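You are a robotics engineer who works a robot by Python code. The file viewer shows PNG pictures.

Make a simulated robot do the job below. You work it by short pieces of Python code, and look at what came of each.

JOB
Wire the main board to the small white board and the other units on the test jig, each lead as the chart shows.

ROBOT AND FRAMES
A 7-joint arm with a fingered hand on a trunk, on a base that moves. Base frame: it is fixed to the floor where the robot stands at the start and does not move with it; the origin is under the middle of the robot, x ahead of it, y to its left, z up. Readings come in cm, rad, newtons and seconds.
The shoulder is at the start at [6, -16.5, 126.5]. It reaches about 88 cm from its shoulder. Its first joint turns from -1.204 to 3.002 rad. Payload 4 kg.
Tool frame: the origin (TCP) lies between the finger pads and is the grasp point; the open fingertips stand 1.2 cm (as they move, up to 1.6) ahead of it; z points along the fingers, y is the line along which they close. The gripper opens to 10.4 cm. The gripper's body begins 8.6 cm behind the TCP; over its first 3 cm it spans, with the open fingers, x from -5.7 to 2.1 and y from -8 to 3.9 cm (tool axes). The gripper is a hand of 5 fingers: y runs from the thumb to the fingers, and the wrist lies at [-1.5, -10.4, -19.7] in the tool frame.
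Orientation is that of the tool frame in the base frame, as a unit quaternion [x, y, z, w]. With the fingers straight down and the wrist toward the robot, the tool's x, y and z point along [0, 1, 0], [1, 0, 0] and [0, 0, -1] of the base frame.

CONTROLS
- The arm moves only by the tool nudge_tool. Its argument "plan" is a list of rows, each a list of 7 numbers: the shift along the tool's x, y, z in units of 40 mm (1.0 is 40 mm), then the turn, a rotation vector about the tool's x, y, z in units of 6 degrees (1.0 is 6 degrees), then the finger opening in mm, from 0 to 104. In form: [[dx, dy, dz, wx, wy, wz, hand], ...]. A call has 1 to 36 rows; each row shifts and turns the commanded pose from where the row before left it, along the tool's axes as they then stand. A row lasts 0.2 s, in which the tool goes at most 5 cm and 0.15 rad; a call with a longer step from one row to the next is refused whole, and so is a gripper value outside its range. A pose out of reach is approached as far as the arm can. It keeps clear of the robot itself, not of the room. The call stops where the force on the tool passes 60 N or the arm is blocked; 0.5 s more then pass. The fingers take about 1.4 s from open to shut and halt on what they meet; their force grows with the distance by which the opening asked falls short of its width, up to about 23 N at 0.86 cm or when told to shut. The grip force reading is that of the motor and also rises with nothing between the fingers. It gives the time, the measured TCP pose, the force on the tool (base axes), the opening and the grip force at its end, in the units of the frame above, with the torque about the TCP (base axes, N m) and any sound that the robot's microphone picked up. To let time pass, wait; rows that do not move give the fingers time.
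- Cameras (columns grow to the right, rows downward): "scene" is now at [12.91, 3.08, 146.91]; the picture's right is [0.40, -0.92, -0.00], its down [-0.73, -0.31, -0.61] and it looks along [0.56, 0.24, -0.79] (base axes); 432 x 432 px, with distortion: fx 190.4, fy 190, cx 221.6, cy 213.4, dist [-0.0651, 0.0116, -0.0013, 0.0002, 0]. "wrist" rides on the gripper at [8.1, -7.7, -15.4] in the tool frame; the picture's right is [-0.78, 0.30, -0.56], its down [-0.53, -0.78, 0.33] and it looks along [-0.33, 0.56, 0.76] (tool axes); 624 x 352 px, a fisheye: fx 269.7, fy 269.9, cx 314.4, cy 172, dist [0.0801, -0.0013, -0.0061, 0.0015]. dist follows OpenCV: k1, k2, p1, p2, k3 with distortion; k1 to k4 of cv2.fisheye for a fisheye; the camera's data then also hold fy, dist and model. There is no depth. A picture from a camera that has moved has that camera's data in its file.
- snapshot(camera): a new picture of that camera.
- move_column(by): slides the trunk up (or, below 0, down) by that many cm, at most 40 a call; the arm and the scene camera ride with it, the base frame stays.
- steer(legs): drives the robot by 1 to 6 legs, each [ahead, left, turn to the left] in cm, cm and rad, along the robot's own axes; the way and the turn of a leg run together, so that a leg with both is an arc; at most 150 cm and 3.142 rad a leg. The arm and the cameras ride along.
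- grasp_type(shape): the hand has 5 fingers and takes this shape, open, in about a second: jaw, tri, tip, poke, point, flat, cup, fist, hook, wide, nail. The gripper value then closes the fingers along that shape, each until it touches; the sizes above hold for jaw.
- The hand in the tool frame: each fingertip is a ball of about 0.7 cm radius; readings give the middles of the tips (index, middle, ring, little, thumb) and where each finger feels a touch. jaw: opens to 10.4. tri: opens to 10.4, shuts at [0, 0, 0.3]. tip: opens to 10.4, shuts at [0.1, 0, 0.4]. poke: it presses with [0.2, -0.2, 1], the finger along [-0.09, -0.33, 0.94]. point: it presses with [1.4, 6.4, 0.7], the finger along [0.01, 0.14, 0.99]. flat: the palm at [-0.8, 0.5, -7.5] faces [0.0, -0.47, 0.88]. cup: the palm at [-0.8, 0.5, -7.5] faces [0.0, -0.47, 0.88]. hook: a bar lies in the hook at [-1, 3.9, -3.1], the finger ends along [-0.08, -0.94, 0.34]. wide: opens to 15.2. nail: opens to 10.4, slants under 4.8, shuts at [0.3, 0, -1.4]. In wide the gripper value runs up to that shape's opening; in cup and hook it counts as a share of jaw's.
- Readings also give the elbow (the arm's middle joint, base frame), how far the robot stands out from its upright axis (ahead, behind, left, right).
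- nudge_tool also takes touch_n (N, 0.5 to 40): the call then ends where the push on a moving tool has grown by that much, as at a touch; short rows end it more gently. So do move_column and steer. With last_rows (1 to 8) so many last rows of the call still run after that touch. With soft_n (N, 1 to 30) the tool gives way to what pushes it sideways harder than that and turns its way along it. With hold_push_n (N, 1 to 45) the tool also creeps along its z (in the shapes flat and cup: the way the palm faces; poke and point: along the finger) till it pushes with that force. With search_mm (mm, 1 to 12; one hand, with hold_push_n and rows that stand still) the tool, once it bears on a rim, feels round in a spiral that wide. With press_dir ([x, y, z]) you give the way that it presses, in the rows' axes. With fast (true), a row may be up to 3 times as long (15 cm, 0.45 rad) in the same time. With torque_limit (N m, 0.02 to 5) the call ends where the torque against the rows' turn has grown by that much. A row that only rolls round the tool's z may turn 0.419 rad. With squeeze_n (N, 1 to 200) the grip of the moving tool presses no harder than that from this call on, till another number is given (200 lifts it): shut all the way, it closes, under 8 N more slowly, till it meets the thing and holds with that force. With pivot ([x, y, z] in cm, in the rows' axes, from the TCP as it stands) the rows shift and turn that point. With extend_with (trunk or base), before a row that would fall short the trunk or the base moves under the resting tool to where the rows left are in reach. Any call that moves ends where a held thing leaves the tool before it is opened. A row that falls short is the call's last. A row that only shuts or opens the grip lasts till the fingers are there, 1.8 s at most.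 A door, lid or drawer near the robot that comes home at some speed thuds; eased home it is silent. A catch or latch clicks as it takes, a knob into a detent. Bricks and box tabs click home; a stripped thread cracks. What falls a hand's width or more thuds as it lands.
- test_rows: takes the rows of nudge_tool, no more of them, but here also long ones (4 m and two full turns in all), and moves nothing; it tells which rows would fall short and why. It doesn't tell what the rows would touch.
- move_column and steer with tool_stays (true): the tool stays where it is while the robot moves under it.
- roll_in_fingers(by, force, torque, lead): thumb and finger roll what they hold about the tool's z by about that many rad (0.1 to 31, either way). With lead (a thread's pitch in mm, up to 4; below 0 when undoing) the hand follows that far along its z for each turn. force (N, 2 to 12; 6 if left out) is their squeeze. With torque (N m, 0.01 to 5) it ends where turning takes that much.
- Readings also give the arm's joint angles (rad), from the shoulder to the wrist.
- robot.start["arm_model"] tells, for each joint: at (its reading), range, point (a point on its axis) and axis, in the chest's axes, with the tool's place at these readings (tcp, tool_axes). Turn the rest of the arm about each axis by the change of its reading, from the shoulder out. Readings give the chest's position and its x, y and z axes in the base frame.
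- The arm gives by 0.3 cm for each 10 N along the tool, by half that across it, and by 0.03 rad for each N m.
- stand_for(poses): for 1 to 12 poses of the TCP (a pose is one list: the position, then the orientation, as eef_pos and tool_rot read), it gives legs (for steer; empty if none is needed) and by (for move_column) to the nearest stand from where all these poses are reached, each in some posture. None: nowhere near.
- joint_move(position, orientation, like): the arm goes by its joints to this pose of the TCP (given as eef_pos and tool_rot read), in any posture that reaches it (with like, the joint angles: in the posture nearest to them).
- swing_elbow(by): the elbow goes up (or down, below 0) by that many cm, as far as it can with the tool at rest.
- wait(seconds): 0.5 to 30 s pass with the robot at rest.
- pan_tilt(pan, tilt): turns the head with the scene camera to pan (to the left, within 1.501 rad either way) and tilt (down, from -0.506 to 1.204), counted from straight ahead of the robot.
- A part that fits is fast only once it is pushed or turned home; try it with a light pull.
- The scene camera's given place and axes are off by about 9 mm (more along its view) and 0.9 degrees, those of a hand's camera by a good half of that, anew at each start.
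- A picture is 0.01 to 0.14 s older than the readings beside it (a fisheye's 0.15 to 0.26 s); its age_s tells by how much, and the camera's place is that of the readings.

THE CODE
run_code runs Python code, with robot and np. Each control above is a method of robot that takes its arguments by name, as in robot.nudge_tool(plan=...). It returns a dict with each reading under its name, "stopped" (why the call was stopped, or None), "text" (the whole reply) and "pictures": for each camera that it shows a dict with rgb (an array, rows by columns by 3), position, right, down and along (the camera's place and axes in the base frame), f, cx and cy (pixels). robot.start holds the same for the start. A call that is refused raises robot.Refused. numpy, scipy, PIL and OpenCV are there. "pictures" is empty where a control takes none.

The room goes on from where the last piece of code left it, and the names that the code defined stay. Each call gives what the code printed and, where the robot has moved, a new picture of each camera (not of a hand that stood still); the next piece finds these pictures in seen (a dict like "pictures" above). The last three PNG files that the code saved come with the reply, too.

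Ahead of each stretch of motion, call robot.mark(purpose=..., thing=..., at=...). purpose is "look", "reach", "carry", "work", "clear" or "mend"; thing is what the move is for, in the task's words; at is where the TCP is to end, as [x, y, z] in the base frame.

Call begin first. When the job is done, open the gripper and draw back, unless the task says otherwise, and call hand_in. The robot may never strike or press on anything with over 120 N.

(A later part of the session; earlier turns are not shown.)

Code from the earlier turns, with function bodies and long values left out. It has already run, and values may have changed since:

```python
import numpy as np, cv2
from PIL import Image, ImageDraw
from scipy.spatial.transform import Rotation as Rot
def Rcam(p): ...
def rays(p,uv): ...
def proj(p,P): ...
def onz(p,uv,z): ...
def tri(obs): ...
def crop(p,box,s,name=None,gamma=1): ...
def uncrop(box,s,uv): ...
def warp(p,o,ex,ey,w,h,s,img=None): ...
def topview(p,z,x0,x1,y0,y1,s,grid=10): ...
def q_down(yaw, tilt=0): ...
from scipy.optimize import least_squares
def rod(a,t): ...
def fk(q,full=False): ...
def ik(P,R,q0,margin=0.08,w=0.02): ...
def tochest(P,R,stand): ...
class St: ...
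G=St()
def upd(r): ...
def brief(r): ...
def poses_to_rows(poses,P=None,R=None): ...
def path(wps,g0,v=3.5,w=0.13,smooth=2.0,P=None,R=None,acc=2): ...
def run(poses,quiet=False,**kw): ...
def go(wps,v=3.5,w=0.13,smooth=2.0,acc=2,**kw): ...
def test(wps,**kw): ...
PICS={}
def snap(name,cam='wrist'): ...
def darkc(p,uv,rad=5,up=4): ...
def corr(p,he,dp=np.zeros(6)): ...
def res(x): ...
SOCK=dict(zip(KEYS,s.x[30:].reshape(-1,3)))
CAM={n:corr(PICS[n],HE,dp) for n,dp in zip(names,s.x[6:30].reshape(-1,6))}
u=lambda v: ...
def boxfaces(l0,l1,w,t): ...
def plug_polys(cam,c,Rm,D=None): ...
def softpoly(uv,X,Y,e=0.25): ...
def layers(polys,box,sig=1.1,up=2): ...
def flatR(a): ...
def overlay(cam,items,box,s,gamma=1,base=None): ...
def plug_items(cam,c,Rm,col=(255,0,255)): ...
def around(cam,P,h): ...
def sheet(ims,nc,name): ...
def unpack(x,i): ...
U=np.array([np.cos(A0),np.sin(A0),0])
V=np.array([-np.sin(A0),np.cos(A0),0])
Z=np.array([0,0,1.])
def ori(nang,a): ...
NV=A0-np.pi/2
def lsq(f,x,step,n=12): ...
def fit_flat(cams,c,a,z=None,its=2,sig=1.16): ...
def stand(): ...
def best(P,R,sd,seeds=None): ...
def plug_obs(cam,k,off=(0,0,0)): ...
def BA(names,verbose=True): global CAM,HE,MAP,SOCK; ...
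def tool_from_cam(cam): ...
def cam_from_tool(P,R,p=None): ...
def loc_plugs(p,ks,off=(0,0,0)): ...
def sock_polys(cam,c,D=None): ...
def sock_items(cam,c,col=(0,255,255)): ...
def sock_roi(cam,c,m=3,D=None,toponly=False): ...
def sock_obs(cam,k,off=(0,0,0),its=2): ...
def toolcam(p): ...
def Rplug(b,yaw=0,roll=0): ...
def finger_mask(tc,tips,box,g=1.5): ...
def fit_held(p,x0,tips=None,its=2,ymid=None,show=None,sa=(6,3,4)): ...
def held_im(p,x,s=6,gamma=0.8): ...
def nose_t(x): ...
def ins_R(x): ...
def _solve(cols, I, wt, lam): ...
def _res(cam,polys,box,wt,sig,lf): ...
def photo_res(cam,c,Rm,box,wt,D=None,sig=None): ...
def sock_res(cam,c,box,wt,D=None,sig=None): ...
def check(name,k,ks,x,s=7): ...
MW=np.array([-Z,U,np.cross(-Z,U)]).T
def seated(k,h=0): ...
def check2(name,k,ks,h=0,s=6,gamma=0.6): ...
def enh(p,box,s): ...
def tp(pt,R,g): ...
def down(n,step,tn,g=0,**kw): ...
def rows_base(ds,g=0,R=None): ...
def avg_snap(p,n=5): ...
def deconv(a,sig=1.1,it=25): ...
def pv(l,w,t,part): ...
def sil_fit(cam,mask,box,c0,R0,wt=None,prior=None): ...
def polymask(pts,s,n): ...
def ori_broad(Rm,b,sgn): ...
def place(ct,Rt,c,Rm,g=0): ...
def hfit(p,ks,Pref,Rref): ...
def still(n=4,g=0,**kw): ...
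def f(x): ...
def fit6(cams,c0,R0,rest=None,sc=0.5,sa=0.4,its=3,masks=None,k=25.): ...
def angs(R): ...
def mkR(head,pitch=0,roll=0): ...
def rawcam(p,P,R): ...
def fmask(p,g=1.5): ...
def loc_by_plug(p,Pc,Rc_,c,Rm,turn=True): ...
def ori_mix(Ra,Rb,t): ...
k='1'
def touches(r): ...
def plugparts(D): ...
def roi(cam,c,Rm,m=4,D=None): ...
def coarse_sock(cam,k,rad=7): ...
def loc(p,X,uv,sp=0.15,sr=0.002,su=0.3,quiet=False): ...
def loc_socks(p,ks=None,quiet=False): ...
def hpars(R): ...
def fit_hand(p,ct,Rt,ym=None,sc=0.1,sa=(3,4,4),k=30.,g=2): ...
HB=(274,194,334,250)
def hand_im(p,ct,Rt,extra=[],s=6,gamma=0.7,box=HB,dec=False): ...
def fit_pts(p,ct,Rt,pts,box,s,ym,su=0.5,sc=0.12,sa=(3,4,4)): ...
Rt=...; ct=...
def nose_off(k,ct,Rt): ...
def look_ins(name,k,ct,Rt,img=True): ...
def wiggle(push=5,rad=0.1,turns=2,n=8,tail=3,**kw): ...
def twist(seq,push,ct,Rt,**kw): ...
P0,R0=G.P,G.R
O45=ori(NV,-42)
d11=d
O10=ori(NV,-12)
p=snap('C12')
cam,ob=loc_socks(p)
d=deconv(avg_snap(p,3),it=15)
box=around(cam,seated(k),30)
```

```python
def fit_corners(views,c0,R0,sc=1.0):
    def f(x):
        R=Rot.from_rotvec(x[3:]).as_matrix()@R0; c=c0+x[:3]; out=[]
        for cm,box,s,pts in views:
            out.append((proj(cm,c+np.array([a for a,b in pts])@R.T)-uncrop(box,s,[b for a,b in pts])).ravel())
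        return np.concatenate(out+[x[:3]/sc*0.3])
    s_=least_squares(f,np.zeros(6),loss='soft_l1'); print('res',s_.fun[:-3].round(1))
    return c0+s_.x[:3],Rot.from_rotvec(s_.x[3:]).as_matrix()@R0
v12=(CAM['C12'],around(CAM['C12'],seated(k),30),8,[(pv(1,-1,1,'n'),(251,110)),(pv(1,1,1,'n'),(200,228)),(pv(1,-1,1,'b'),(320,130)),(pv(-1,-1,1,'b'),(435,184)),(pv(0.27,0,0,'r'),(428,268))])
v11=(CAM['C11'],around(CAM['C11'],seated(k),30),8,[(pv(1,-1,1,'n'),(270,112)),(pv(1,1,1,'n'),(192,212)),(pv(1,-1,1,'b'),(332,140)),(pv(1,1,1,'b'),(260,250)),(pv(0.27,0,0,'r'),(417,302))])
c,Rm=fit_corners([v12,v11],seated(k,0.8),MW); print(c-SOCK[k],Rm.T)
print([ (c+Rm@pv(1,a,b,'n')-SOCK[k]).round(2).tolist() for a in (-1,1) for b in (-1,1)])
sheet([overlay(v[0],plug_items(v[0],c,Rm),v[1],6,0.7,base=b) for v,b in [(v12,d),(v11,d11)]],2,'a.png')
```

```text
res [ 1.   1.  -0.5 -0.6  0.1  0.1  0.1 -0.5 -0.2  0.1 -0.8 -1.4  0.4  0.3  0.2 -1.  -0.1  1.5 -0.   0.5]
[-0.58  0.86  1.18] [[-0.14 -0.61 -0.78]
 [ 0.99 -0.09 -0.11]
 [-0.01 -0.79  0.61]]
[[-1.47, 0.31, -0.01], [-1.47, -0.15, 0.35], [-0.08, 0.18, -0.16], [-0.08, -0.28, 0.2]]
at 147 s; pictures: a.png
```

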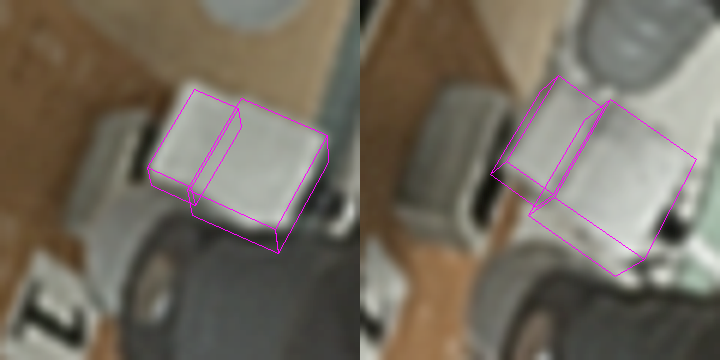

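```python
def ori_w(Rm,b):
    """width pinch: tool y = -w, nose at b deg from tool z toward tool +x"""
    return Rot.from_matrix(Rm@Rplug(b).T)
RP=ori_w(Rm,42); RP=Rot.from_rotvec(np.radians(-5)*V)*RP; print(RP.as_matrix().T)
t=c-0.1*Rm[:,0]; PIN=np.array([0.02,-0.07,0.4])
robot.mark(purpose="mend",thing="white lead, grip the plug at socket 1 anew",at=t.tolist())
wps=[tp(t+2.0*Rm[:,2],RP,24),tp(t,RP,24)]
r=go(wps,v=0.45,w=0.06,smooth=1.5,touch_n=3)
p=snap('C13'); cam,ob=loc_socks(p); G.P,G.R=tool_from_cam(cam); CAM['C13']=cam
ct=G.R.inv().apply(c-G.P); Rt=G.R.inv().as_matrix()@Rm; print(ct,hpars(Rt))
d=deconv(avg_snap(p,3),it=15)
sheet([overlay(cam,plug_items(cam,c,Rm),HB,8,0.7,base=d),crop(d,HB,8,gamma=0.7)],2,'a.png')
```

```text
[[-0.09 -0.99 -0.08]
 [-1.    0.09  0.02]
 [-0.01  0.08 -1.  ]]
t 150.1 | eef_pos [80.37, 25.78, 82.73] | tool_rot [-0.673, 0.739, 0.033, 0.024] | wrist_force [0.5, -0.5, 0.3] | wrist_torque [0.0, 0.01, -0.02] | finger_gap 2.57 | grip_force 0.0 | joint angles [0.841, 0.637, -0.618, 1.192, 1.47, -1.438, -1.271] | elbow [96.5, -6.86, 98.64]
   >> None ["joints allow a turn about the tool's z of: [4.712, -1.745]"]
   err [-0.14 -0.04 -0.1 ] [-0.04 -0.28 -0.12]
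loc d [-0.01  0.08 -0.01] {'2': 0.1, '3': 0.2, '4': 0.3, '5': 0.1, 'A': 0.3, 'B': 0.2}
[ 0.05 -0.06  0.4 ] [42.82  4.08 -3.3 ]
at 150 s; pictures: scene, wrist, a.png
```

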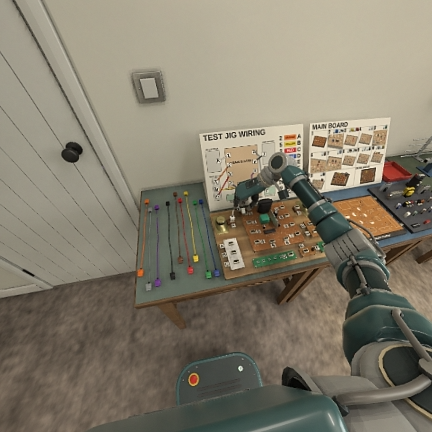

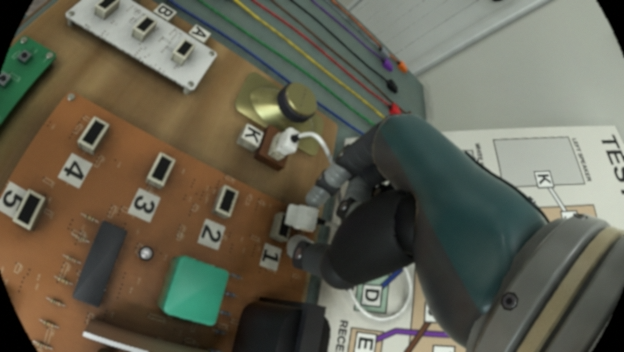

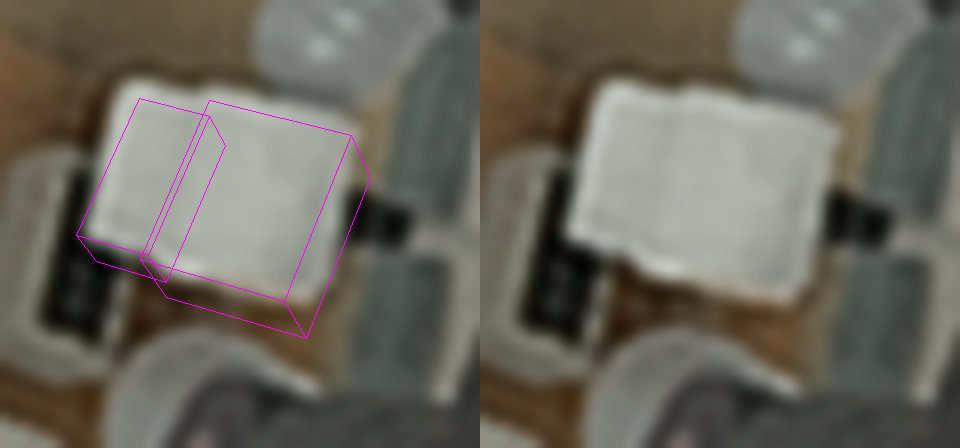

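```python
v13=(cam,HB,8,[(pv(1,-1,1,'n'),(120,86)),(pv(1,1,1,'n'),(86,232)),(pv(1,-1,1,'b'),(212,92)),(pv(-1,-1,1,'b'),(352,122)),(pv(-1,1,1,'b'),(312,292)),(pv(1,1,1,'b'),(165,265)),(pv(0.27,0,0,'r'),(378,218))])
c4,R4=fit_corners([v12,v11,v13],c,Rm); print(c4-SOCK[k],R4.T)
c5,R5,e=fit6([cam,CAM['C12']],c4,R4,sc=0.2,sa=0.15,masks=[fmask(PICS['C13']),fmask(PICS['C12'])]); print(c5-SOCK[k],R5.T,e)
print(G.R.inv().apply(c5-G.P),hpars(G.R.inv().as_matrix()@R5))
sheet([overlay(v[0],plug_items(v[0],c5,R5),v[1],6,0.7,base=b) for v,b in [(v13,d),(v12,None),(v11,d11)]],3,'a.png')
```

```text
res [ 0.7  0.3  0.4 -0.2  0.1 -0.6  0.5 -1.5  0.7 -1.1 -0.6 -2.2  0.7  0.8  0.3 -1.9  0.1  2.  -0.6 -1.4  1.8  0.6  0.1  0.7 -0.4  0.1  0.5  0.4 -0.7  0.8 -1.1
 -0.3 -1.2  1.7]
[-0.75  0.97  1.09] [[-0.07 -0.69 -0.72]
 [ 0.99  0.04 -0.13]
 [ 0.12 -0.72  0.68]]
[-0.82  0.88  1.07] [[ 0.02 -0.84 -0.54]
 [ 0.96  0.18 -0.23]
 [ 0.29 -0.51  0.81]] 6.070259262286271
[0.06 0.18 0.52] [ 62.1   -6.41 -19.  ]
at 150 s; pictures: a.png
```

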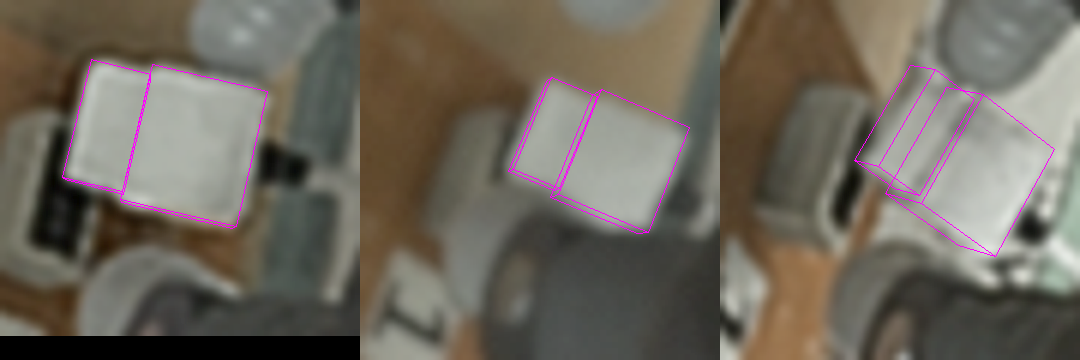

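```python
ca=(c4+c5*2)/3; Ra=Rot.from_matrix(np.array([R4,R5])).mean().as_matrix()
RP=Rot.from_matrix(Ra@Rplug(48,0,0).T); RP=Rot.from_rotvec(np.radians(4)*Ra[:,0]*np.sign((Rot.from_rotvec(0.1*Ra[:,0])*RP*G.R.inv()).magnitude()*-1+(Rot.from_rotvec(-0.1*Ra[:,0])*RP*G.R.inv()).magnitude()))*RP
print(RP.as_matrix().T,hpars(RP.inv().as_matrix()@Ra))
t=ca-0.1*Ra[:,0]
r=go([tp(t,RP,24)],v=0.3,w=0.05,acc=1,touch_n=3)
p=snap('C14'); cam,ob=loc_socks(p); G.P,G.R=tool_from_cam(cam); CAM['C14']=cam
c6,R6,e=fit6([cam,CAM['C13'],CAM['C12']],ca,Ra,sc=0.2,sa=0.12,masks=[fmask(p),fmask(PICS['C13']),fmask(PICS['C12'])]); print(c6-SOCK[k],R6.T,e)
print(G.R.inv().apply(c6-G.P),hpars(G.R.inv().as_matrix()@R6))
d=deconv(avg_snap(p,3),it=15)
sheet([overlay(cam,plug_items(cam,c6,R6),HB,7,0.7,base=d),crop(d,HB,7,gamma=0.7)],2,'a.png')
```

```text
[[ 0.08 -1.    0.04]
 [-0.99 -0.07  0.13]
 [-0.12 -0.05 -0.99]] [48.  0. -4.]
t 151.9 | eef_pos [80.32, 26.01, 82.75] | tool_rot [0.731, -0.679, -0.032, 0.062] | wrist_force [-0.3, -0.1, 0.1] | wrist_torque [-0.01, -0.01, -0.01] | finger_gap 2.57 | grip_force 0.1 | joint angles [0.969, 0.529, -0.628, 0.853, 1.576, -1.644, -1.52] | elbow [93.36, -3.26, 100.81]
   >> None ["joints allow a turn about the tool's z of: [2.967, -0.524]"]
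   err [-0.01  0.08  0.05] [ 0.18  0.41 -0.06]
loc d [-0.15  0.07 -0.06] {'2': 0.1, '3': 0.1, '4': 0.1, 'A': 0.3}
[-0.8   0.86  1.04] [[ 0.06 -0.9  -0.43]
 [ 0.98  0.13 -0.12]
 [ 0.16 -0.41  0.9 ]] 6.722837598473648
[ 0.13 -0.07  0.46] [62.67 -3.21 -0.74]
at 152 s; pictures: scene, wrist, a.png
```

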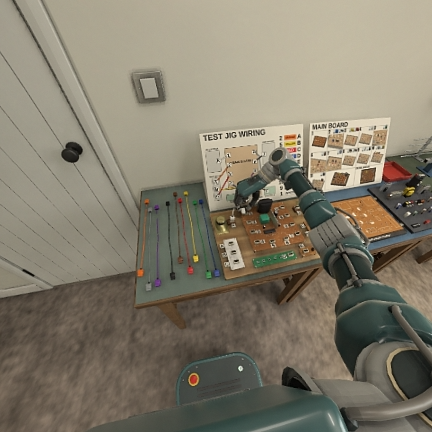

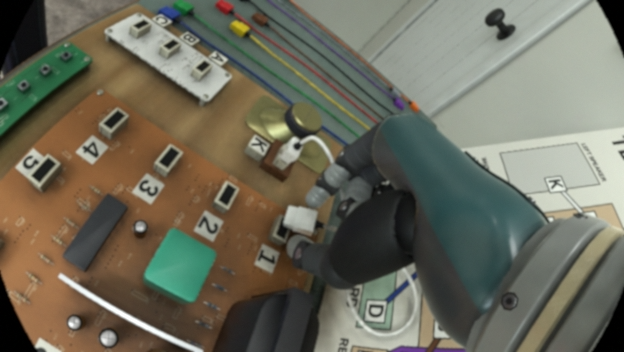

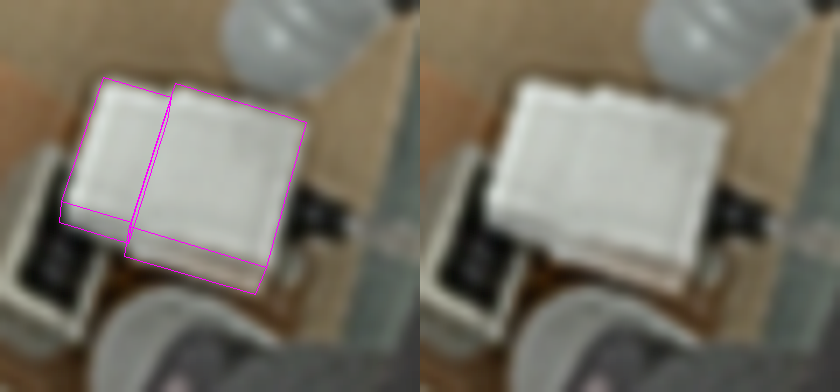

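```python
RP=Rot.from_matrix(R6@Rplug(45,-1,0).T); t=c6-0.1*R6[:,0]
print(test([tp(t,RP,24)])[:120])
r=go([tp(t,RP,24)],v=0.3,w=0.07,acc=1,touch_n=3)
p=snap('C15'); cam,ob=loc_socks(p); G.P,G.R=tool_from_cam(cam); CAM['C15']=cam
c7,R7,e=fit6([cam,CAM['C14']],c6,R6,sc=0.2,sa=0.12,masks=[fmask(p),fmask(PICS['C14'])]); print(c7-SOCK[k],R7.T,e)
ct=G.R.inv().apply(c7-G.P); Rt=G.R.inv().as_matrix()@R7; print(ct,hpars(Rt))
d=deconv(avg_snap(p,3),it=15)
sheet([overlay(cam,plug_items(cam,c7,R7),HB,7,0.7,base=d),crop(d,HB,7,gamma=0.7)],2,'a.png')
```

```text
would fall short: row 1 (row 1: the arm is stretched; short by 0.1 cm and 0.105 rad; the last pose is in reach with the 
t 153.5 | eef_pos [80.36, 26.08, 82.68] | tool_rot [0.746, -0.651, 0.056, 0.125] | wrist_force [-0.2, 0.6, -0.2] | wrist_torque [0.0, 0.01, -0.01] | finger_gap 2.57 | grip_force 0.1 | joint angles [1.258, 0.286, -0.75, 0.173, 1.482, -1.815, -1.758] | elbow [85.63, 3.03, 107.92]
   >> None ['out of reach, approached as far as the arm can: row 5 (row 5: the arm is stretched; short by 0.3 cm and 0.07 rad)', "joints allow a turn about the tool's z of: [0.0, 0.0]"]
   err [0.08 0.07 0.06] [ 4.93  0.71 -1.86]
loc d [ 0.14  0.02 -0.07] {'2': 0.0}
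[-0.71  0.78  1.19] [[ 0.05 -0.92 -0.39]
 [ 0.99  0.09 -0.09]
 [ 0.11 -0.38  0.92]] 8.69123822116102
[0.2  0.04 0.46] [52.68  1.1   2.15]
at 154 s; pictures: scene, wrist, a.png
```

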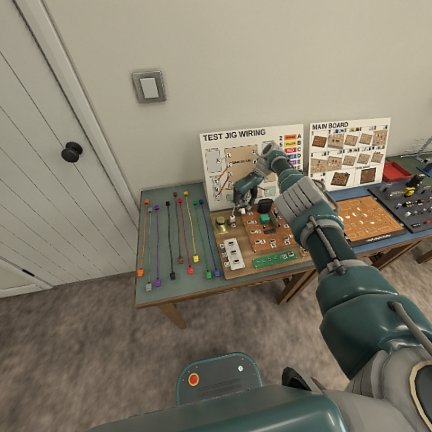

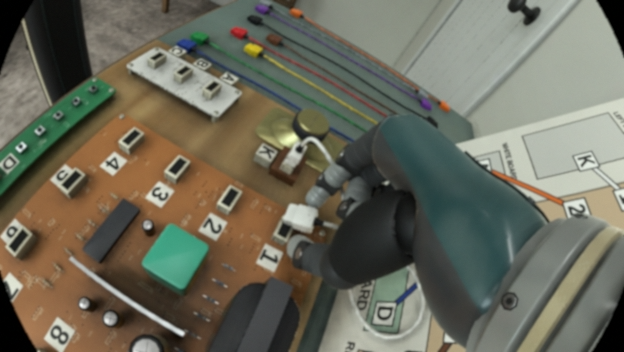

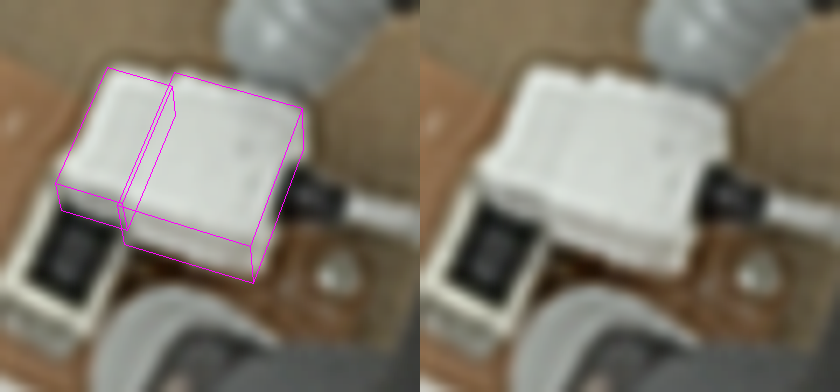

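```python
r=upd(robot.nudge_tool(plan=[[0,0,0,0,0,0,0]],squeeze_n=10)); G.g=0; brief(r); print(r['fingertips'])
robot.mark(purpose="mend",thing="white lead, plug into socket 1",at=(SOCK[k]+2*Z).tolist())
ct=np.array([0.15,-0.1,0.48])
mid=place(ct,Rt,seated(k,1.6)+0.3*V,rod(U,-0.5)@MW)
r=go([(G.P+[0,-0.2,0.6],Rot.from_rotvec(0.15*U)*G.R,0),mid],v=0.6,w=0.11,smooth=1.5)
p=snap('C16'); tt=touches(r); print(r['fingertips'])
ct,Rt=fit_hand(p,ct,Rt,ym=(tt[0][1]+tt[4][1])/2)
hand_im(p,ct,Rt,s=8,dec=True).save('a.png')
```

```text
t 155.2 | eef_pos [80.35, 26.08, 82.67] | tool_rot [0.746, -0.651, 0.056, 0.125] | wrist_force [-0.2, 0.6, 0.5] | wrist_torque [0.01, -0.03, 0.0] | finger_gap 1.21 | grip_force 9.6 | joint angles [1.257, 0.286, -0.75, 0.173, 1.482, -1.815, -1.758] | elbow [85.36, 2.58, 107.65]
   >> None ['mean force: [-0.01, -0.03, 0.12]', 'touch: [[-0.07, 0.74, 0.4], -, -, -, [-0.05, -0.79, 0.32]]', "joints allow a turn about the tool's z of: [0.0, 0.0]"]
[[0.1, 1.21, 0.41], [-0.86, -0.29, -5.31], [-2.4, -0.76, -6.09], [-3.57, -0.7, -6.63], [0.06, -1.32, 0.3]]
t 157.5 | eef_pos [81.13, 24.83, 84.04] | tool_rot [0.722, -0.66, -0.154, -0.142] | wrist_force [0.0, -0.5, 1.1] | wrist_torque [-0.03, 0.02, 0.0] | finger_gap 1.46 | grip_force 4.4 | joint angles [0.665, 0.752, -0.522, 1.466, 1.475, -1.272, -1.52] | elbow [99.99, -11.77, 97.46]
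   >> None ['touch: [[0.01, 0.79, 0.5], -, -, -, [-0.04, -0.81, 0.32]]', "joints allow a turn about the tool's z of: [2.618, -2.094]"]
   err [ 0.09 -0.31  0.1 ] [ 0.13 -0.16  0.01]
[[0.1, 1.21, 0.41], [-0.85, -0.3, -5.71], [-2.5, -0.54, -6.33], [-3.61, -0.63, -6.89], [-0.03, -1.49, 0.22]]
held [ 0.24 -0.2   0.71] b,yaw,roll [39.3  6.  -8.3] nose [ 1.12 -0.05  1.78] e 9.1
at 158 s; pictures: scene, wrist, a.png
```

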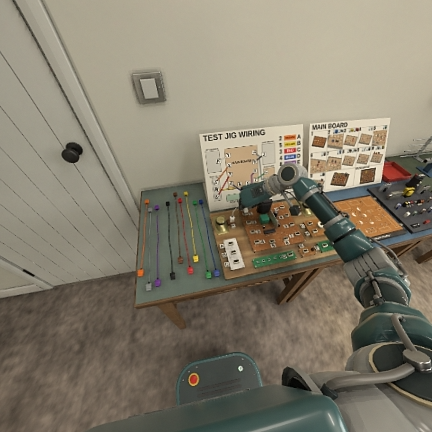

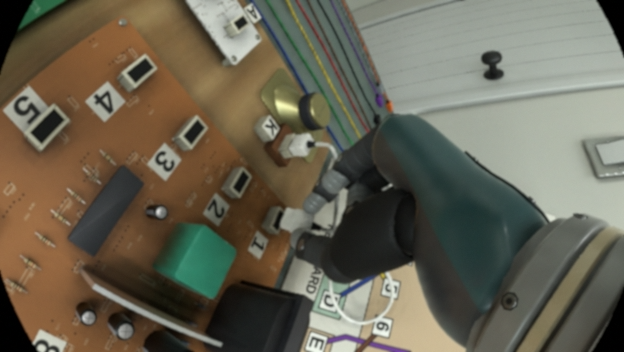

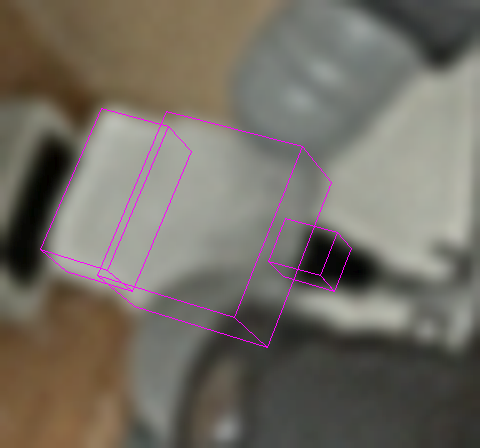

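```python
ct0=np.array([0.18,-0.02,0.46]); Rt0=Rplug(51.5,0,0)
ct,Rt=fit_pts(p,ct0,Rt0,[(pv(1,-1,1,'n'),(103,112)),(pv(1,1,1,'n'),(47,243)),(pv(0.3,0,0,'r'),(335,258))],HB,8,-0.03,sc=0.1)
Pe,Re,_=place(ct,Rt,seated(k,1.1),MW)
cam,ob=loc_socks(p); G.P,G.R=tool_from_cam(cam)
r=go([(Pe+0.4*Z,Re,0),(Pe,Re,0)],v=0.6,w=0.11,smooth=1); print(r['fingertips'])
p=look_ins('C17',k,ct,Rt)
```

```text
held [ 0.13 -0.13  0.71] [50.4 -0.6  0.4] nose [ 1.2  -0.14  1.6 ] [ 0.1 -0.5  0.3  0.   0.1 -0.6]
loc d [ 0.07  0.05 -0.1 ] {'2': 0.2, '3': 0.1, '4': 0.1, '5': 0.1, 'A': 0.1}
t 159.1 | eef_pos [80.95, 24.45, 83.5] | tool_rot [0.656, -0.625, -0.311, -0.288] | wrist_force [0.0, 0.5, 0.5] | wrist_torque [-0.02, 0.01, 0.03] | finger_gap 1.46 | grip_force 4.4 | joint angles [0.305, 0.808, -0.347, 1.703, 1.447, -0.81, -1.789] | elbow [101.66, -19.75, 94.56]
   >> None ['touch: [[0.06, 0.79, 0.47], -, -, -, [0.04, -0.82, 0.33]]', "joints allow a turn about the tool's z of: [1.745, -3.665]"]
   err [-0.1   0.01  0.  ] [-0.24  0.06 -0.04]
[[0.1, 1.21, 0.41], [-0.85, -0.3, -5.71], [-2.5, -0.54, -6.33], [-3.61, -0.63, -6.89], [-0.03, -1.49, 0.22]]
loc d [ 0.18 -0.    0.17] {'2': 0.3, '3': 0.1, '4': 0.1, '5': 0.1}
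nose [0.03 0.04 0.47]
at 159 s; pictures: scene, wrist, a.png
```

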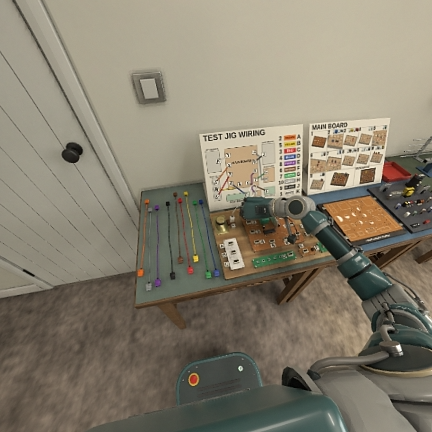

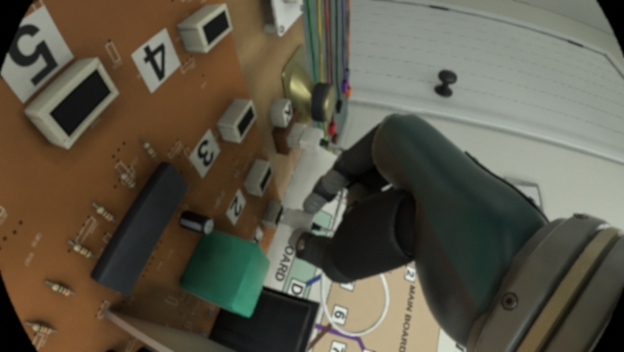

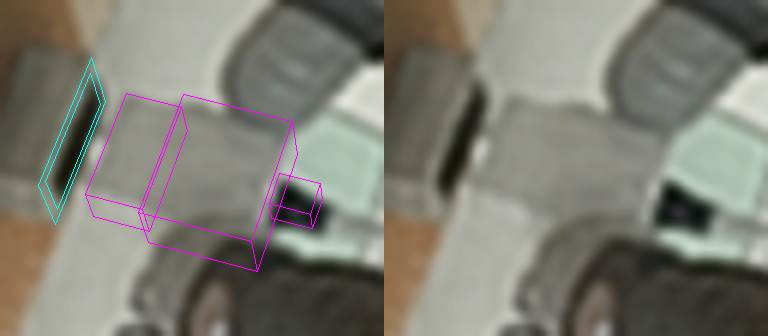

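```python
robot.mark(purpose="work",thing="white lead, plug into socket 1",at=place(ct,Rt,seated(k),MW)[0].tolist())
r=run([place(ct,Rt,seated(k,h),MW) for h in [1.05,0.92]+list(np.arange(0.82,-0.4,-0.08))],touch_n=3)
p=look_ins('C18',k,ct,Rt); im0=Image.open('a.png').copy()
def search(push=8,mm=2,sq=12):
    dn=G.R.inv().apply([0,0,-1.]).tolist()
    r=upd(robot.nudge_tool(plan=[[0,0,0,0,0,0,0]]*6,hold_push_n=push,press_dir=dn,search_mm=mm,squeeze_n=sq)); brief(r); print(r['fingertips']); return r
r=search()
p=look_ins('C19',k,ct,Rt); sheet([im0,Image.open('a.png').copy()],1,'a.png')
```

```text
t 161.5 | eef_pos [80.83, 24.33, 83.04] | tool_rot [0.658, -0.624, -0.308, -0.289] | wrist_force [0.4, -0.8, 2.5] | wrist_torque [-0.03, -0.03, 0.02] | finger_gap 1.11 | grip_force 7.9 | joint angles [0.304, 0.806, -0.354, 1.705, 1.435, -0.806, -1.784] | elbow [101.55, -19.81, 94.25]
   >> stopped in row 8: the force on the tool changed by as much as was asked; the commanded pose now lies on the row's line, as far along as the tool got ['touch: [[-0.02, 0.74, 0.53], -, -, -, [-0.06, -0.8, 0.26]]', "joints allow a turn about the tool's z of: [1.745, -3.665]", "stopped in row 8: the force on the tool changed by as much as was asked; the commanded pose now lies on the row's line, as far along as the tool got"]
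   err [-0.22 -0.11  1.02] [-0.41 -0.34  0.04]
loc d [ 0.11  0.15 -0.07] {'2': 0.2, '3': 0.2, '4': 0.1, '5': 0.0}
nose [-0.08 -0.09 -0.05]
t 164.7 | eef_pos [81.0, 24.27, 83.08] | tool_rot [0.658, -0.624, -0.308, -0.289] | wrist_force [-0.2, -0.1, 0.1] | wrist_torque [0.0, -0.05, 0.0] | finger_gap 0.12 | grip_force 0.0 | joint angles [0.297, 0.812, -0.349, 1.707, 1.442, -0.806, -1.791] | elbow [102.04, -20.1, 94.24]
   >> stopped in row 6: the held thing left the tool; the commanded pose is now the measured one ['mean force: [0.67, -1.31, 4.31]', "joints allow a turn about the tool's z of: [1.745, -3.665]", 'the tool went since the first touch: [0.24, -0.06, 0.01]', 'stopped in row 6: the held thing left the tool; the commanded pose is now the measured one']
[[0.13, 0.69, 0.39], [-0.87, -0.36, -4.64], [-2.47, -0.71, -5.63], [-3.66, -0.92, -6.12], [0.03, -0.76, 0.33]]
loc d [0.   0.13 0.07] {'2': 0.1, '3': 0.2, '4': 0.1, '5': 0.1}
nose [ 0.11 -0.22 -0.09]
at 165 s; pictures: scene, wrist, a.png
```

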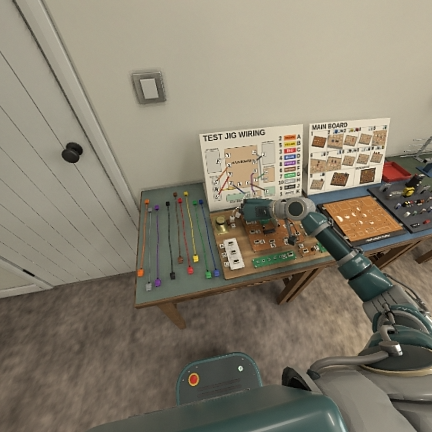

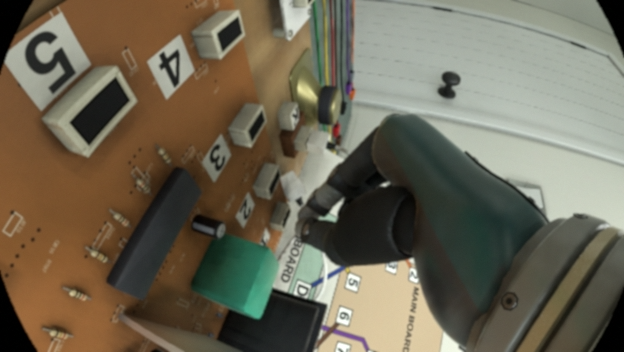

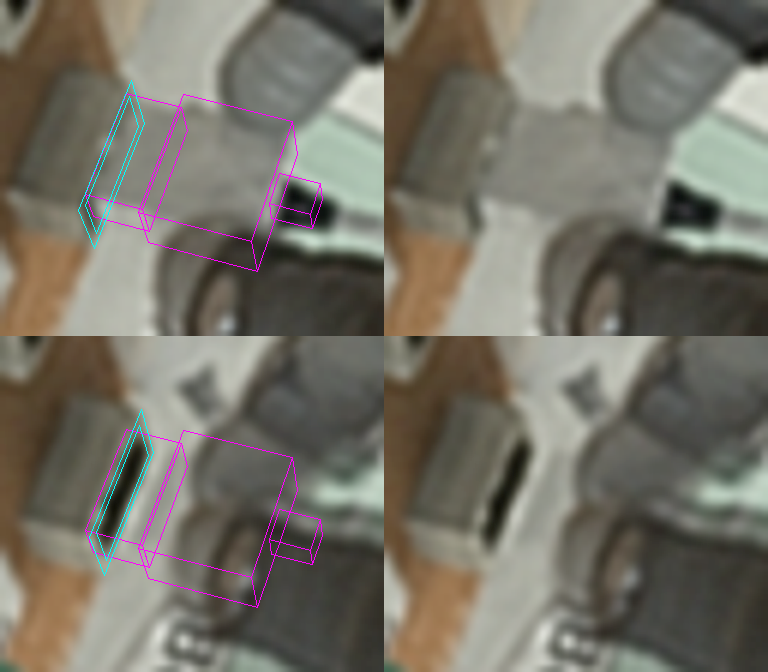

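```python
d19=deconv(avg_snap(p,3),it=15)
robot.mark(purpose="mend",thing="white lead, loose plug near socket 1",at=(SOCK[k]+[1,-4,4]).tolist())
r=go([tp(SOCK[k]-2.0*V+2.0*Z+0.3*U,ori(NV,-42),5),tp(SOCK[k]-3.5*V+1.0*U+4.2*Z,ori(NV,-15),24)],v=1.0,w=0.11,smooth=1.5)
p=snap('C20'); cam,ob=loc_socks(p); G.P,G.R=tool_from_cam(cam); CAM['C20']=cam
d=deconv(avg_snap(p,3),it=15)
sheet([crop(d19,(265,155,335,225),8,gamma=0.7),crop(d,(265,170,335,240),8,gamma=0.7)],2,'a.png')
```

```text
t 167.6 | eef_pos [82.26, 21.37, 85.57] | tool_rot [0.717, -0.685, -0.094, -0.091] | wrist_force [-0.3, -0.7, -0.3] | wrist_torque [0.0, -0.06, 0.02] | finger_gap 2.25 | grip_force 0.1 | joint angles [0.677, 0.808, -0.518, 1.525, 1.517, -1.393, -1.351] | elbow [101.25, -12.36, 98.85]
   >> None ["joints allow a turn about the tool's z of: [3.84, -2.094]"]
   err [ 0.02 -0.   -0.18] [ 0.04 -0.1  -0.09]
loc d [ 0.    0.06 -0.  ] {'2': 0.2, '3': 0.1, '4': 0.1, '5': 0.3, '6': 0.2, 'A': 0.2, 'B': 0.0, 'C': 0.2}
at 168 s; pictures: scene, wrist, a.png
```

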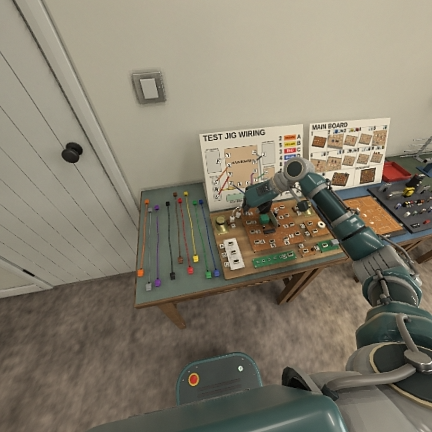

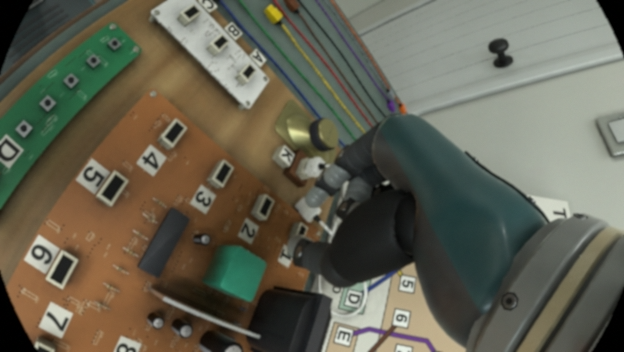

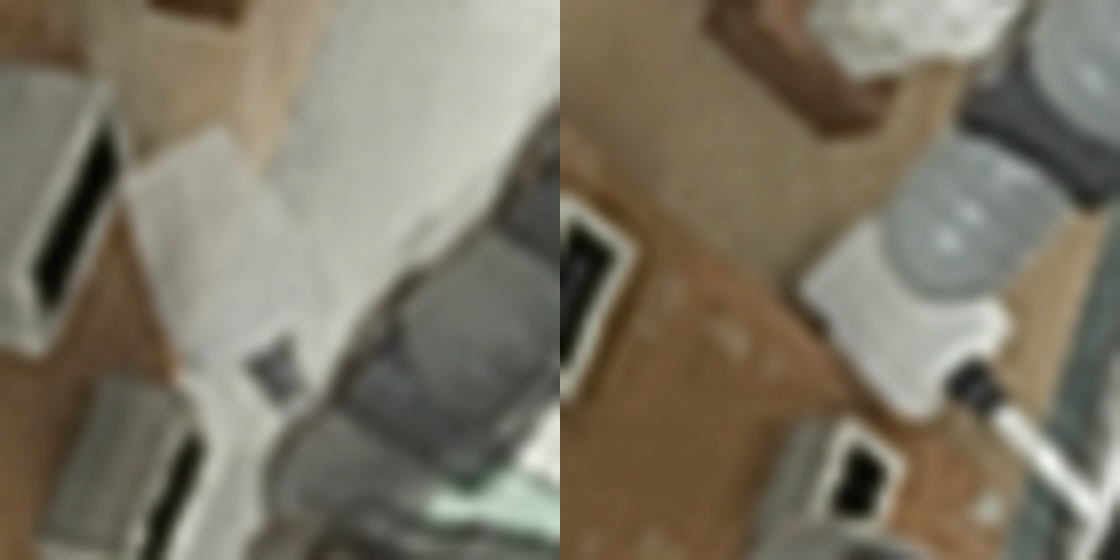

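```python
X,e=tri([(CAM['C19'],uncrop((265,155),8,(277,370))),(CAM['C20'],uncrop((265,170),8,(415,387)))]); print(X,e)
Xn,e=tri([(CAM['C19'],uncrop((265,155),8,(172,152))),(CAM['C20'],uncrop((265,170),8,(272,256)))]); print(Xn,e,np.linalg.norm(X-Xn))
l=(Xn-X)/np.linalg.norm(Xn-X); ims=[]; sols=[]
m20=polymask(np.array([(798,290),(868,215),(900,215),(1000,305),(1012,325),(930,420),(905,418),(830,345),(825,325)])-[560,0],8,70)
m19=polymask(np.array([(222,122),(126,180),(135,230),(180,378),(230,385),(330,330),(300,240),(250,170)]),8,70)
w20=finger_mask(toolcam(p),np.array(p['tips']),(265,170,335,240),1); w19=np.ones((70,70)); w19[38:,:]=0; w19[22:,35:]=0
for roll in [0,45,90,135]:
    R0=mkR(np.degrees(np.arctan2(l[1],l[0])),-np.degrees(np.arcsin(l[2])),roll); c0=X+l*0.98
    def f(x):
        c=c0+x[:3]; R=Rot.from_rotvec(x[3:]).as_matrix()@R0; out=[]
        for cm,m,b,w,u in [(CAM['C19'],m19,(265,155,335,225),w19,(277,370)),(CAM['C20'],m20,(265,170,335,240),w20,(415,387))]:
            L=layers([q for q in plug_polys(cm,c,R) if q[0]!=1],b,0.8); out.append((((1-L[0])-m)*w).ravel())
            out.append(proj(cm,c-0.98*R[:,0])[0]-uncrop(b,8,u))
        return np.concatenate(out)
    x,e=lsq(f,np.zeros(6),[.005]*6,20); c=c0+x[:3]; R=Rot.from_rotvec(x[3:]).as_matrix()@R0; print(c,angs(R),R.T[1:],e); sols.append((e,c,R))
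e,c,Rm=min(sols,key=lambda t:t[0])
sheet([overlay(CAM['C19'],plug_items(CAM['C19'],c,Rm),(265,155,335,225),6,0.7,base=d19),overlay(cam,plug_items(cam,c,Rm),(265,170,335,240),6,0.7,base=d)],2,'a.png')
```

```text
[78.91 25.84 81.32] [array([ 0.1, -0.2]), array([-0. ,  0.2])]
[78.03 24.01 80.08] [array([-0.4,  1. ]), array([ 0. , -0.8])] 2.3830289241066063
[78.49 25.2  80.8 ] [-117.1   31.4   -0.9] [[ 0.89 -0.45 -0.02]
 [-0.22 -0.47  0.85]] 0.027289794901982148
[78.68 24.97 80.86] [-125.1   33.1   30.9] [[ 0.46 -0.73  0.51]
 [-0.75 -0.    0.66]] 0.11285881543348278
[78.5  25.16 80.84] [-120.4   32.7   56.4] [[-0.4  -0.39  0.83]
 [-0.81  0.57 -0.12]] 0.053542326393777005
[78.47 25.21 80.78] [-121.1   34.2   45.5] [[-0.68 -0.15  0.71]
 [-0.59  0.69 -0.42]] 0.037807994319177946
at 168 s; pictures: a.png
```

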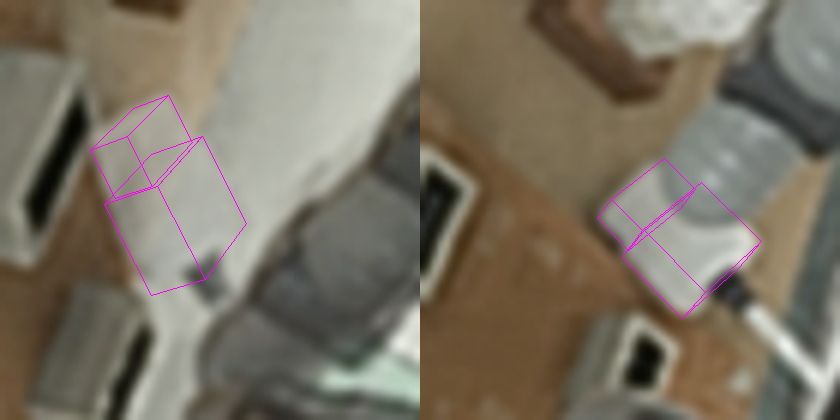

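```python
cp=c-2.7*Rm[:,0]; print(cp,proj(cam,cp),uncrop((265,170),8,(1075-560,490)))
RC=ori(np.radians(-112),-8)
robot.mark(purpose="mend",thing="white lead, lift loose plug onto socket 1",at=cp.tolist())
wps=[tp(cp+[0,-0.8,2.2],RC,16),tp(cp+[0,0,0.9],RC,14)]
print(test(wps)[:60])
r=go(wps,v=1.0,w=0.11,smooth=1.5,touch_n=3)
p=snap('C21'); cam,ob=loc_socks(p); G.P,G.R=tool_from_cam(cam); CAM['C21']=cam
d=deconv(avg_snap(p,3),it=15); box=(255,175,345,265)
overlay(cam,plug_items(cam,c,Rm)+[((255,255,0),proj(cam,c-s*Rm[:,0])) for s in (1.7,2.7,3.7)],box,7,0.7,base=d).save('a.png')
```

```text
[79.54 27.25 82.2 ] [[329.99 231.16]] [328.94 230.81]
every row is in reach
fingertips at the last pose, as now be
t 171.1 | eef_pos [79.5, 27.21, 83.43] | tool_rot [-0.559, 0.827, 0.037, 0.056] | wrist_force [0.2, 0.1, 0.4] | wrist_torque [0.01, 0.01, -0.02] | finger_gap 1.43 | grip_force 0.0 | joint angles [0.77, 0.653, -0.586, 1.365, 1.283, -1.272, -0.922] | elbow [97.18, -8.28, 97.67]
   >> None ["joints allow a turn about the tool's z of: [4.363, -2.094]"]
   err [ 0.04 -0.04 -0.07] [-0.31  0.04  0.11]
loc d [0.1  0.09 0.11] {'1': 0.2, '2': 0.2, '3': 0.2, '4': 0.3, 'A': 0.3, 'B': 0.4}
at 171 s; pictures: scene, wrist, a.png
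```

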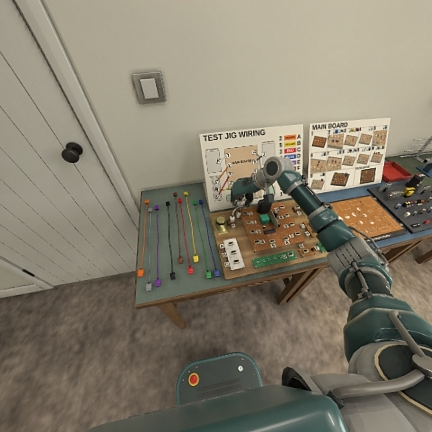

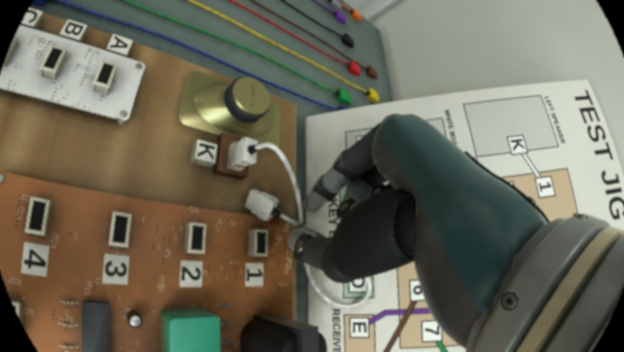

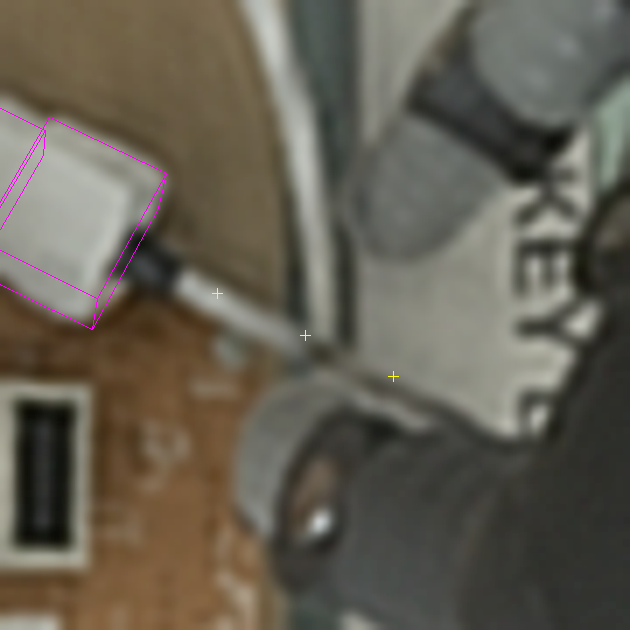

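```python
cp=c-2.05*Rm[:,0]-0.1*Rm[:,1]
r=go([tp(cp+[0,0,0.6],RC,11),tp(cp,RC,11)],v=0.4,w=0.11,smooth=1,acc=1,touch_n=3)
Pc=tp(cp,RC,0)[0]
r=upd(robot.nudge_tool(plan=[[0,0,0,0,0,0,0]],squeeze_n=10)); G.g=0; brief(r); print(r['fingertips'])
p=snap('C22'); cam,ob=loc_socks(p); G.P,G.R=tool_from_cam(cam); CAM['C22']=cam
overlay(cam,plug_items(cam,c,Rm),(245,175,345,265),6,0.7).save('a.png')
```

```text
t 172.6 | eef_pos [79.02, 26.78, 82.11] | tool_rot [-0.558, 0.827, 0.037, 0.056] | wrist_force [-0.4, -0.3, -0.1] | wrist_torque [-0.02, -0.01, 0.0] | finger_gap 1.13 | grip_force 0.1 | joint angles [0.744, 0.651, -0.59, 1.374, 1.274, -1.25, -0.923] | elbow [97.05, -8.89, 97.18]
   >> None ["joints allow a turn about the tool's z of: [4.363, -2.094]"]
   err [-0.1  -0.02 -0.16] [-0.31  0.04  0.01]
t 173.7 | eef_pos [79.0, 26.8, 82.12] | tool_rot [-0.559, 0.827, 0.037, 0.056] | wrist_force [0.7, -0.5, -0.3] | wrist_torque [-0.03, 0.01, 0.04] | finger_gap 0.01 | grip_force 8.1 | joint angles [0.744, 0.651, -0.59, 1.372, 1.274, -1.25, -0.923] | elbow [97.05, -8.89, 97.18]
   >> None ['mean force: [-0.21, -0.21, 0.07]', "joints allow a turn about the tool's z of: [4.363, -2.094]"]
[[0.13, 0.77, 0.53], [-0.87, -0.36, -4.64], [-2.52, -0.69, -5.44], [-3.58, -0.87, -6.21], [0.02, -0.61, 0.39]]
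loc d [-0.03  0.    0.05] {'1': 0.6, '2': 0.2, '3': 0.3, '4': 0.6, 'A': 0.3, 'B': 0.3}
at 174 s; pictures: scene, wrist, a.png
```

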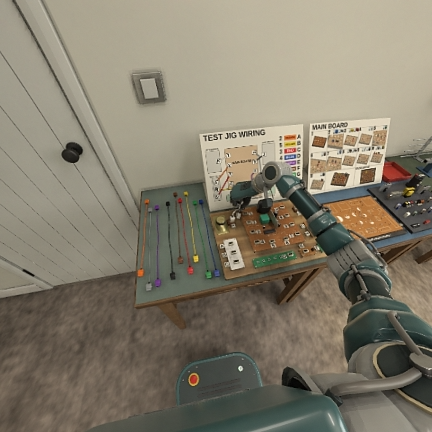

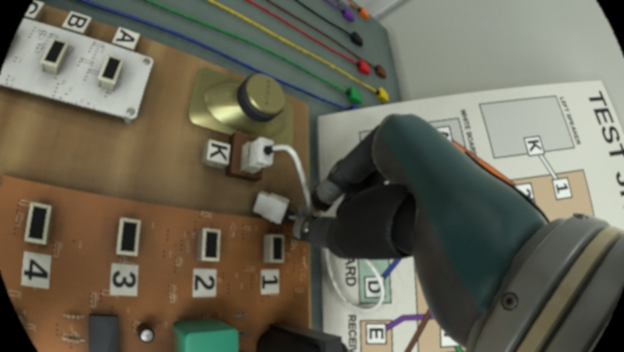

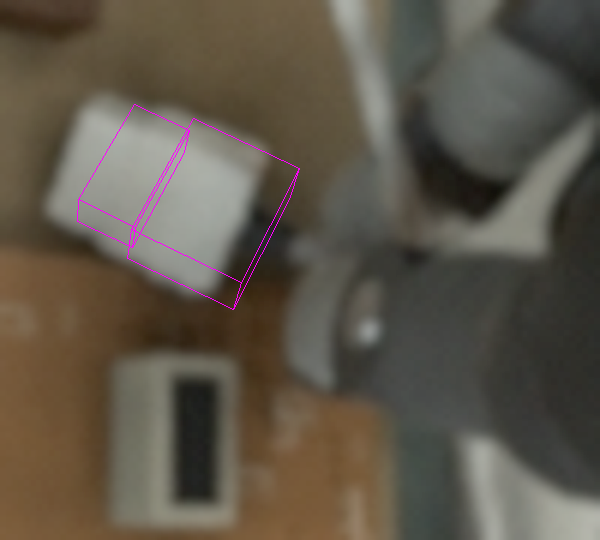

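```python
r=go([(G.P+[0.1,0.2,1.6],G.R,0)],v=0.5,acc=1); print(r['fingertips'])
p=snap('C23'); cam,ob=loc_socks(p); G.P,G.R=tool_from_cam(cam); CAM['C23']=cam
crop(deconv(p['rgb'].astype(float),it=6),(245,175,345,265),6,'a.png',0.7)
```

```text
t 175.7 | eef_pos [79.15, 27.16, 83.9] | tool_rot [-0.558, 0.827, 0.037, 0.056] | wrist_force [-0.5, 0.4, -0.2] | wrist_torque [-0.01, -0.03, 0.0] | finger_gap 0.01 | grip_force 9.9 | joint angles [0.771, 0.654, -0.586, 1.382, 1.278, -1.278, -0.904] | elbow [96.8, -8.28, 97.97]
   >> None ["joints allow a turn about the tool's z of: [4.363, -2.094]"]
   err [-0.03  0.17  0.18] [-0.07  0.   -0.05]
[[0.08, 0.5, 0.4], [-0.95, -0.28, -5.82], [-2.52, -0.37, -6.58], [-3.55, -0.59, -7.12], [0.02, -0.61, 0.39]]
loc d [ 0.02  0.   -0.06] {'1': 0.6, '2': 0.1, '3': 0.2, '4': 0.4, 'A': 0.3, 'B': 0.2}
at 176 s; pictures: scene, wrist, a.png
```

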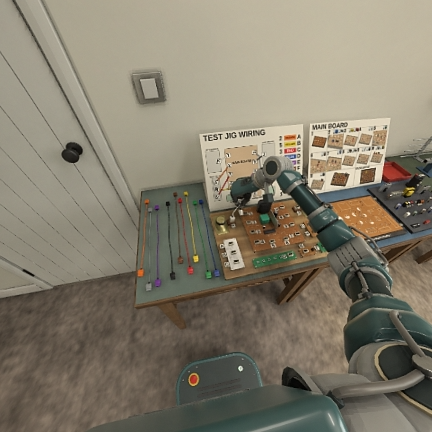

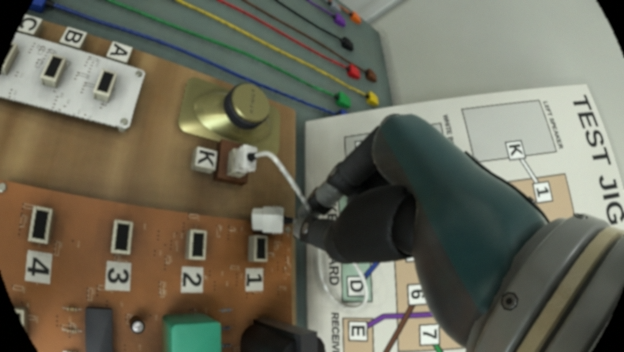

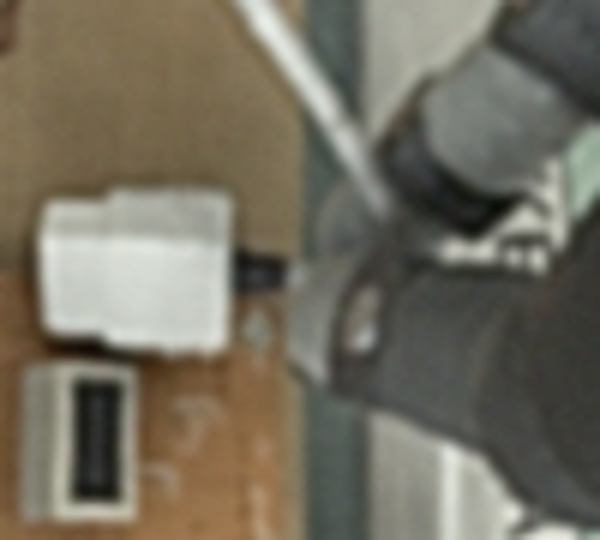

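```python
bx=(245,175,345,265); cam=CAM['C23']
pin=G.P+G.R.apply([0.05,-0.05,0.45]); print('pinch',pin)
sols=[]
for pitch in [10,30,50]:
    R0=mkR(-95,pitch,-60); c0=pin+2.2*R0[:,0]
    # slide along the ray to the seen place
    dr=rays(cam,(272,220))[0]; c0=cam['position']+dr*((c0-cam['position'])@dr)
    c1,R1,e=fit6([cam],c0,R0,sc=0.5,sa=0.4); print(c1,angs(R1),R1[:,2],round(e,1),'relief end to pinch',c1-1.2*R1[:,0]-pin); sols.append((e,c1,R1))
e,c,Rm=min(sols,key=lambda t:t[0])
sheet([overlay(cam,plug_items(cam,s_[1],s_[2]),(245,195,305,245),7,0.7) for s_ in sols],3,'a.png')
```

```text
pinch [79.15 27.06 83.35]
[79.23 24.99 82.36] [-90.6  38.4 -36.7] [ 0.76 -0.41  0.51] 5.9 relief end to pinch [ 0.09 -1.13 -0.24]
[79.23 24.99 82.36] [-90.6  38.4 -36.7] [ 0.76 -0.41  0.51] 5.8 relief end to pinch [ 0.09 -1.12 -0.25]
[79.23 25.   82.35] [-90.6  38.4 -36.6] [ 0.76 -0.41  0.51] 5.9 relief end to pinch [ 0.09 -1.12 -0.26]
at 176 s; pictures: a.png
```

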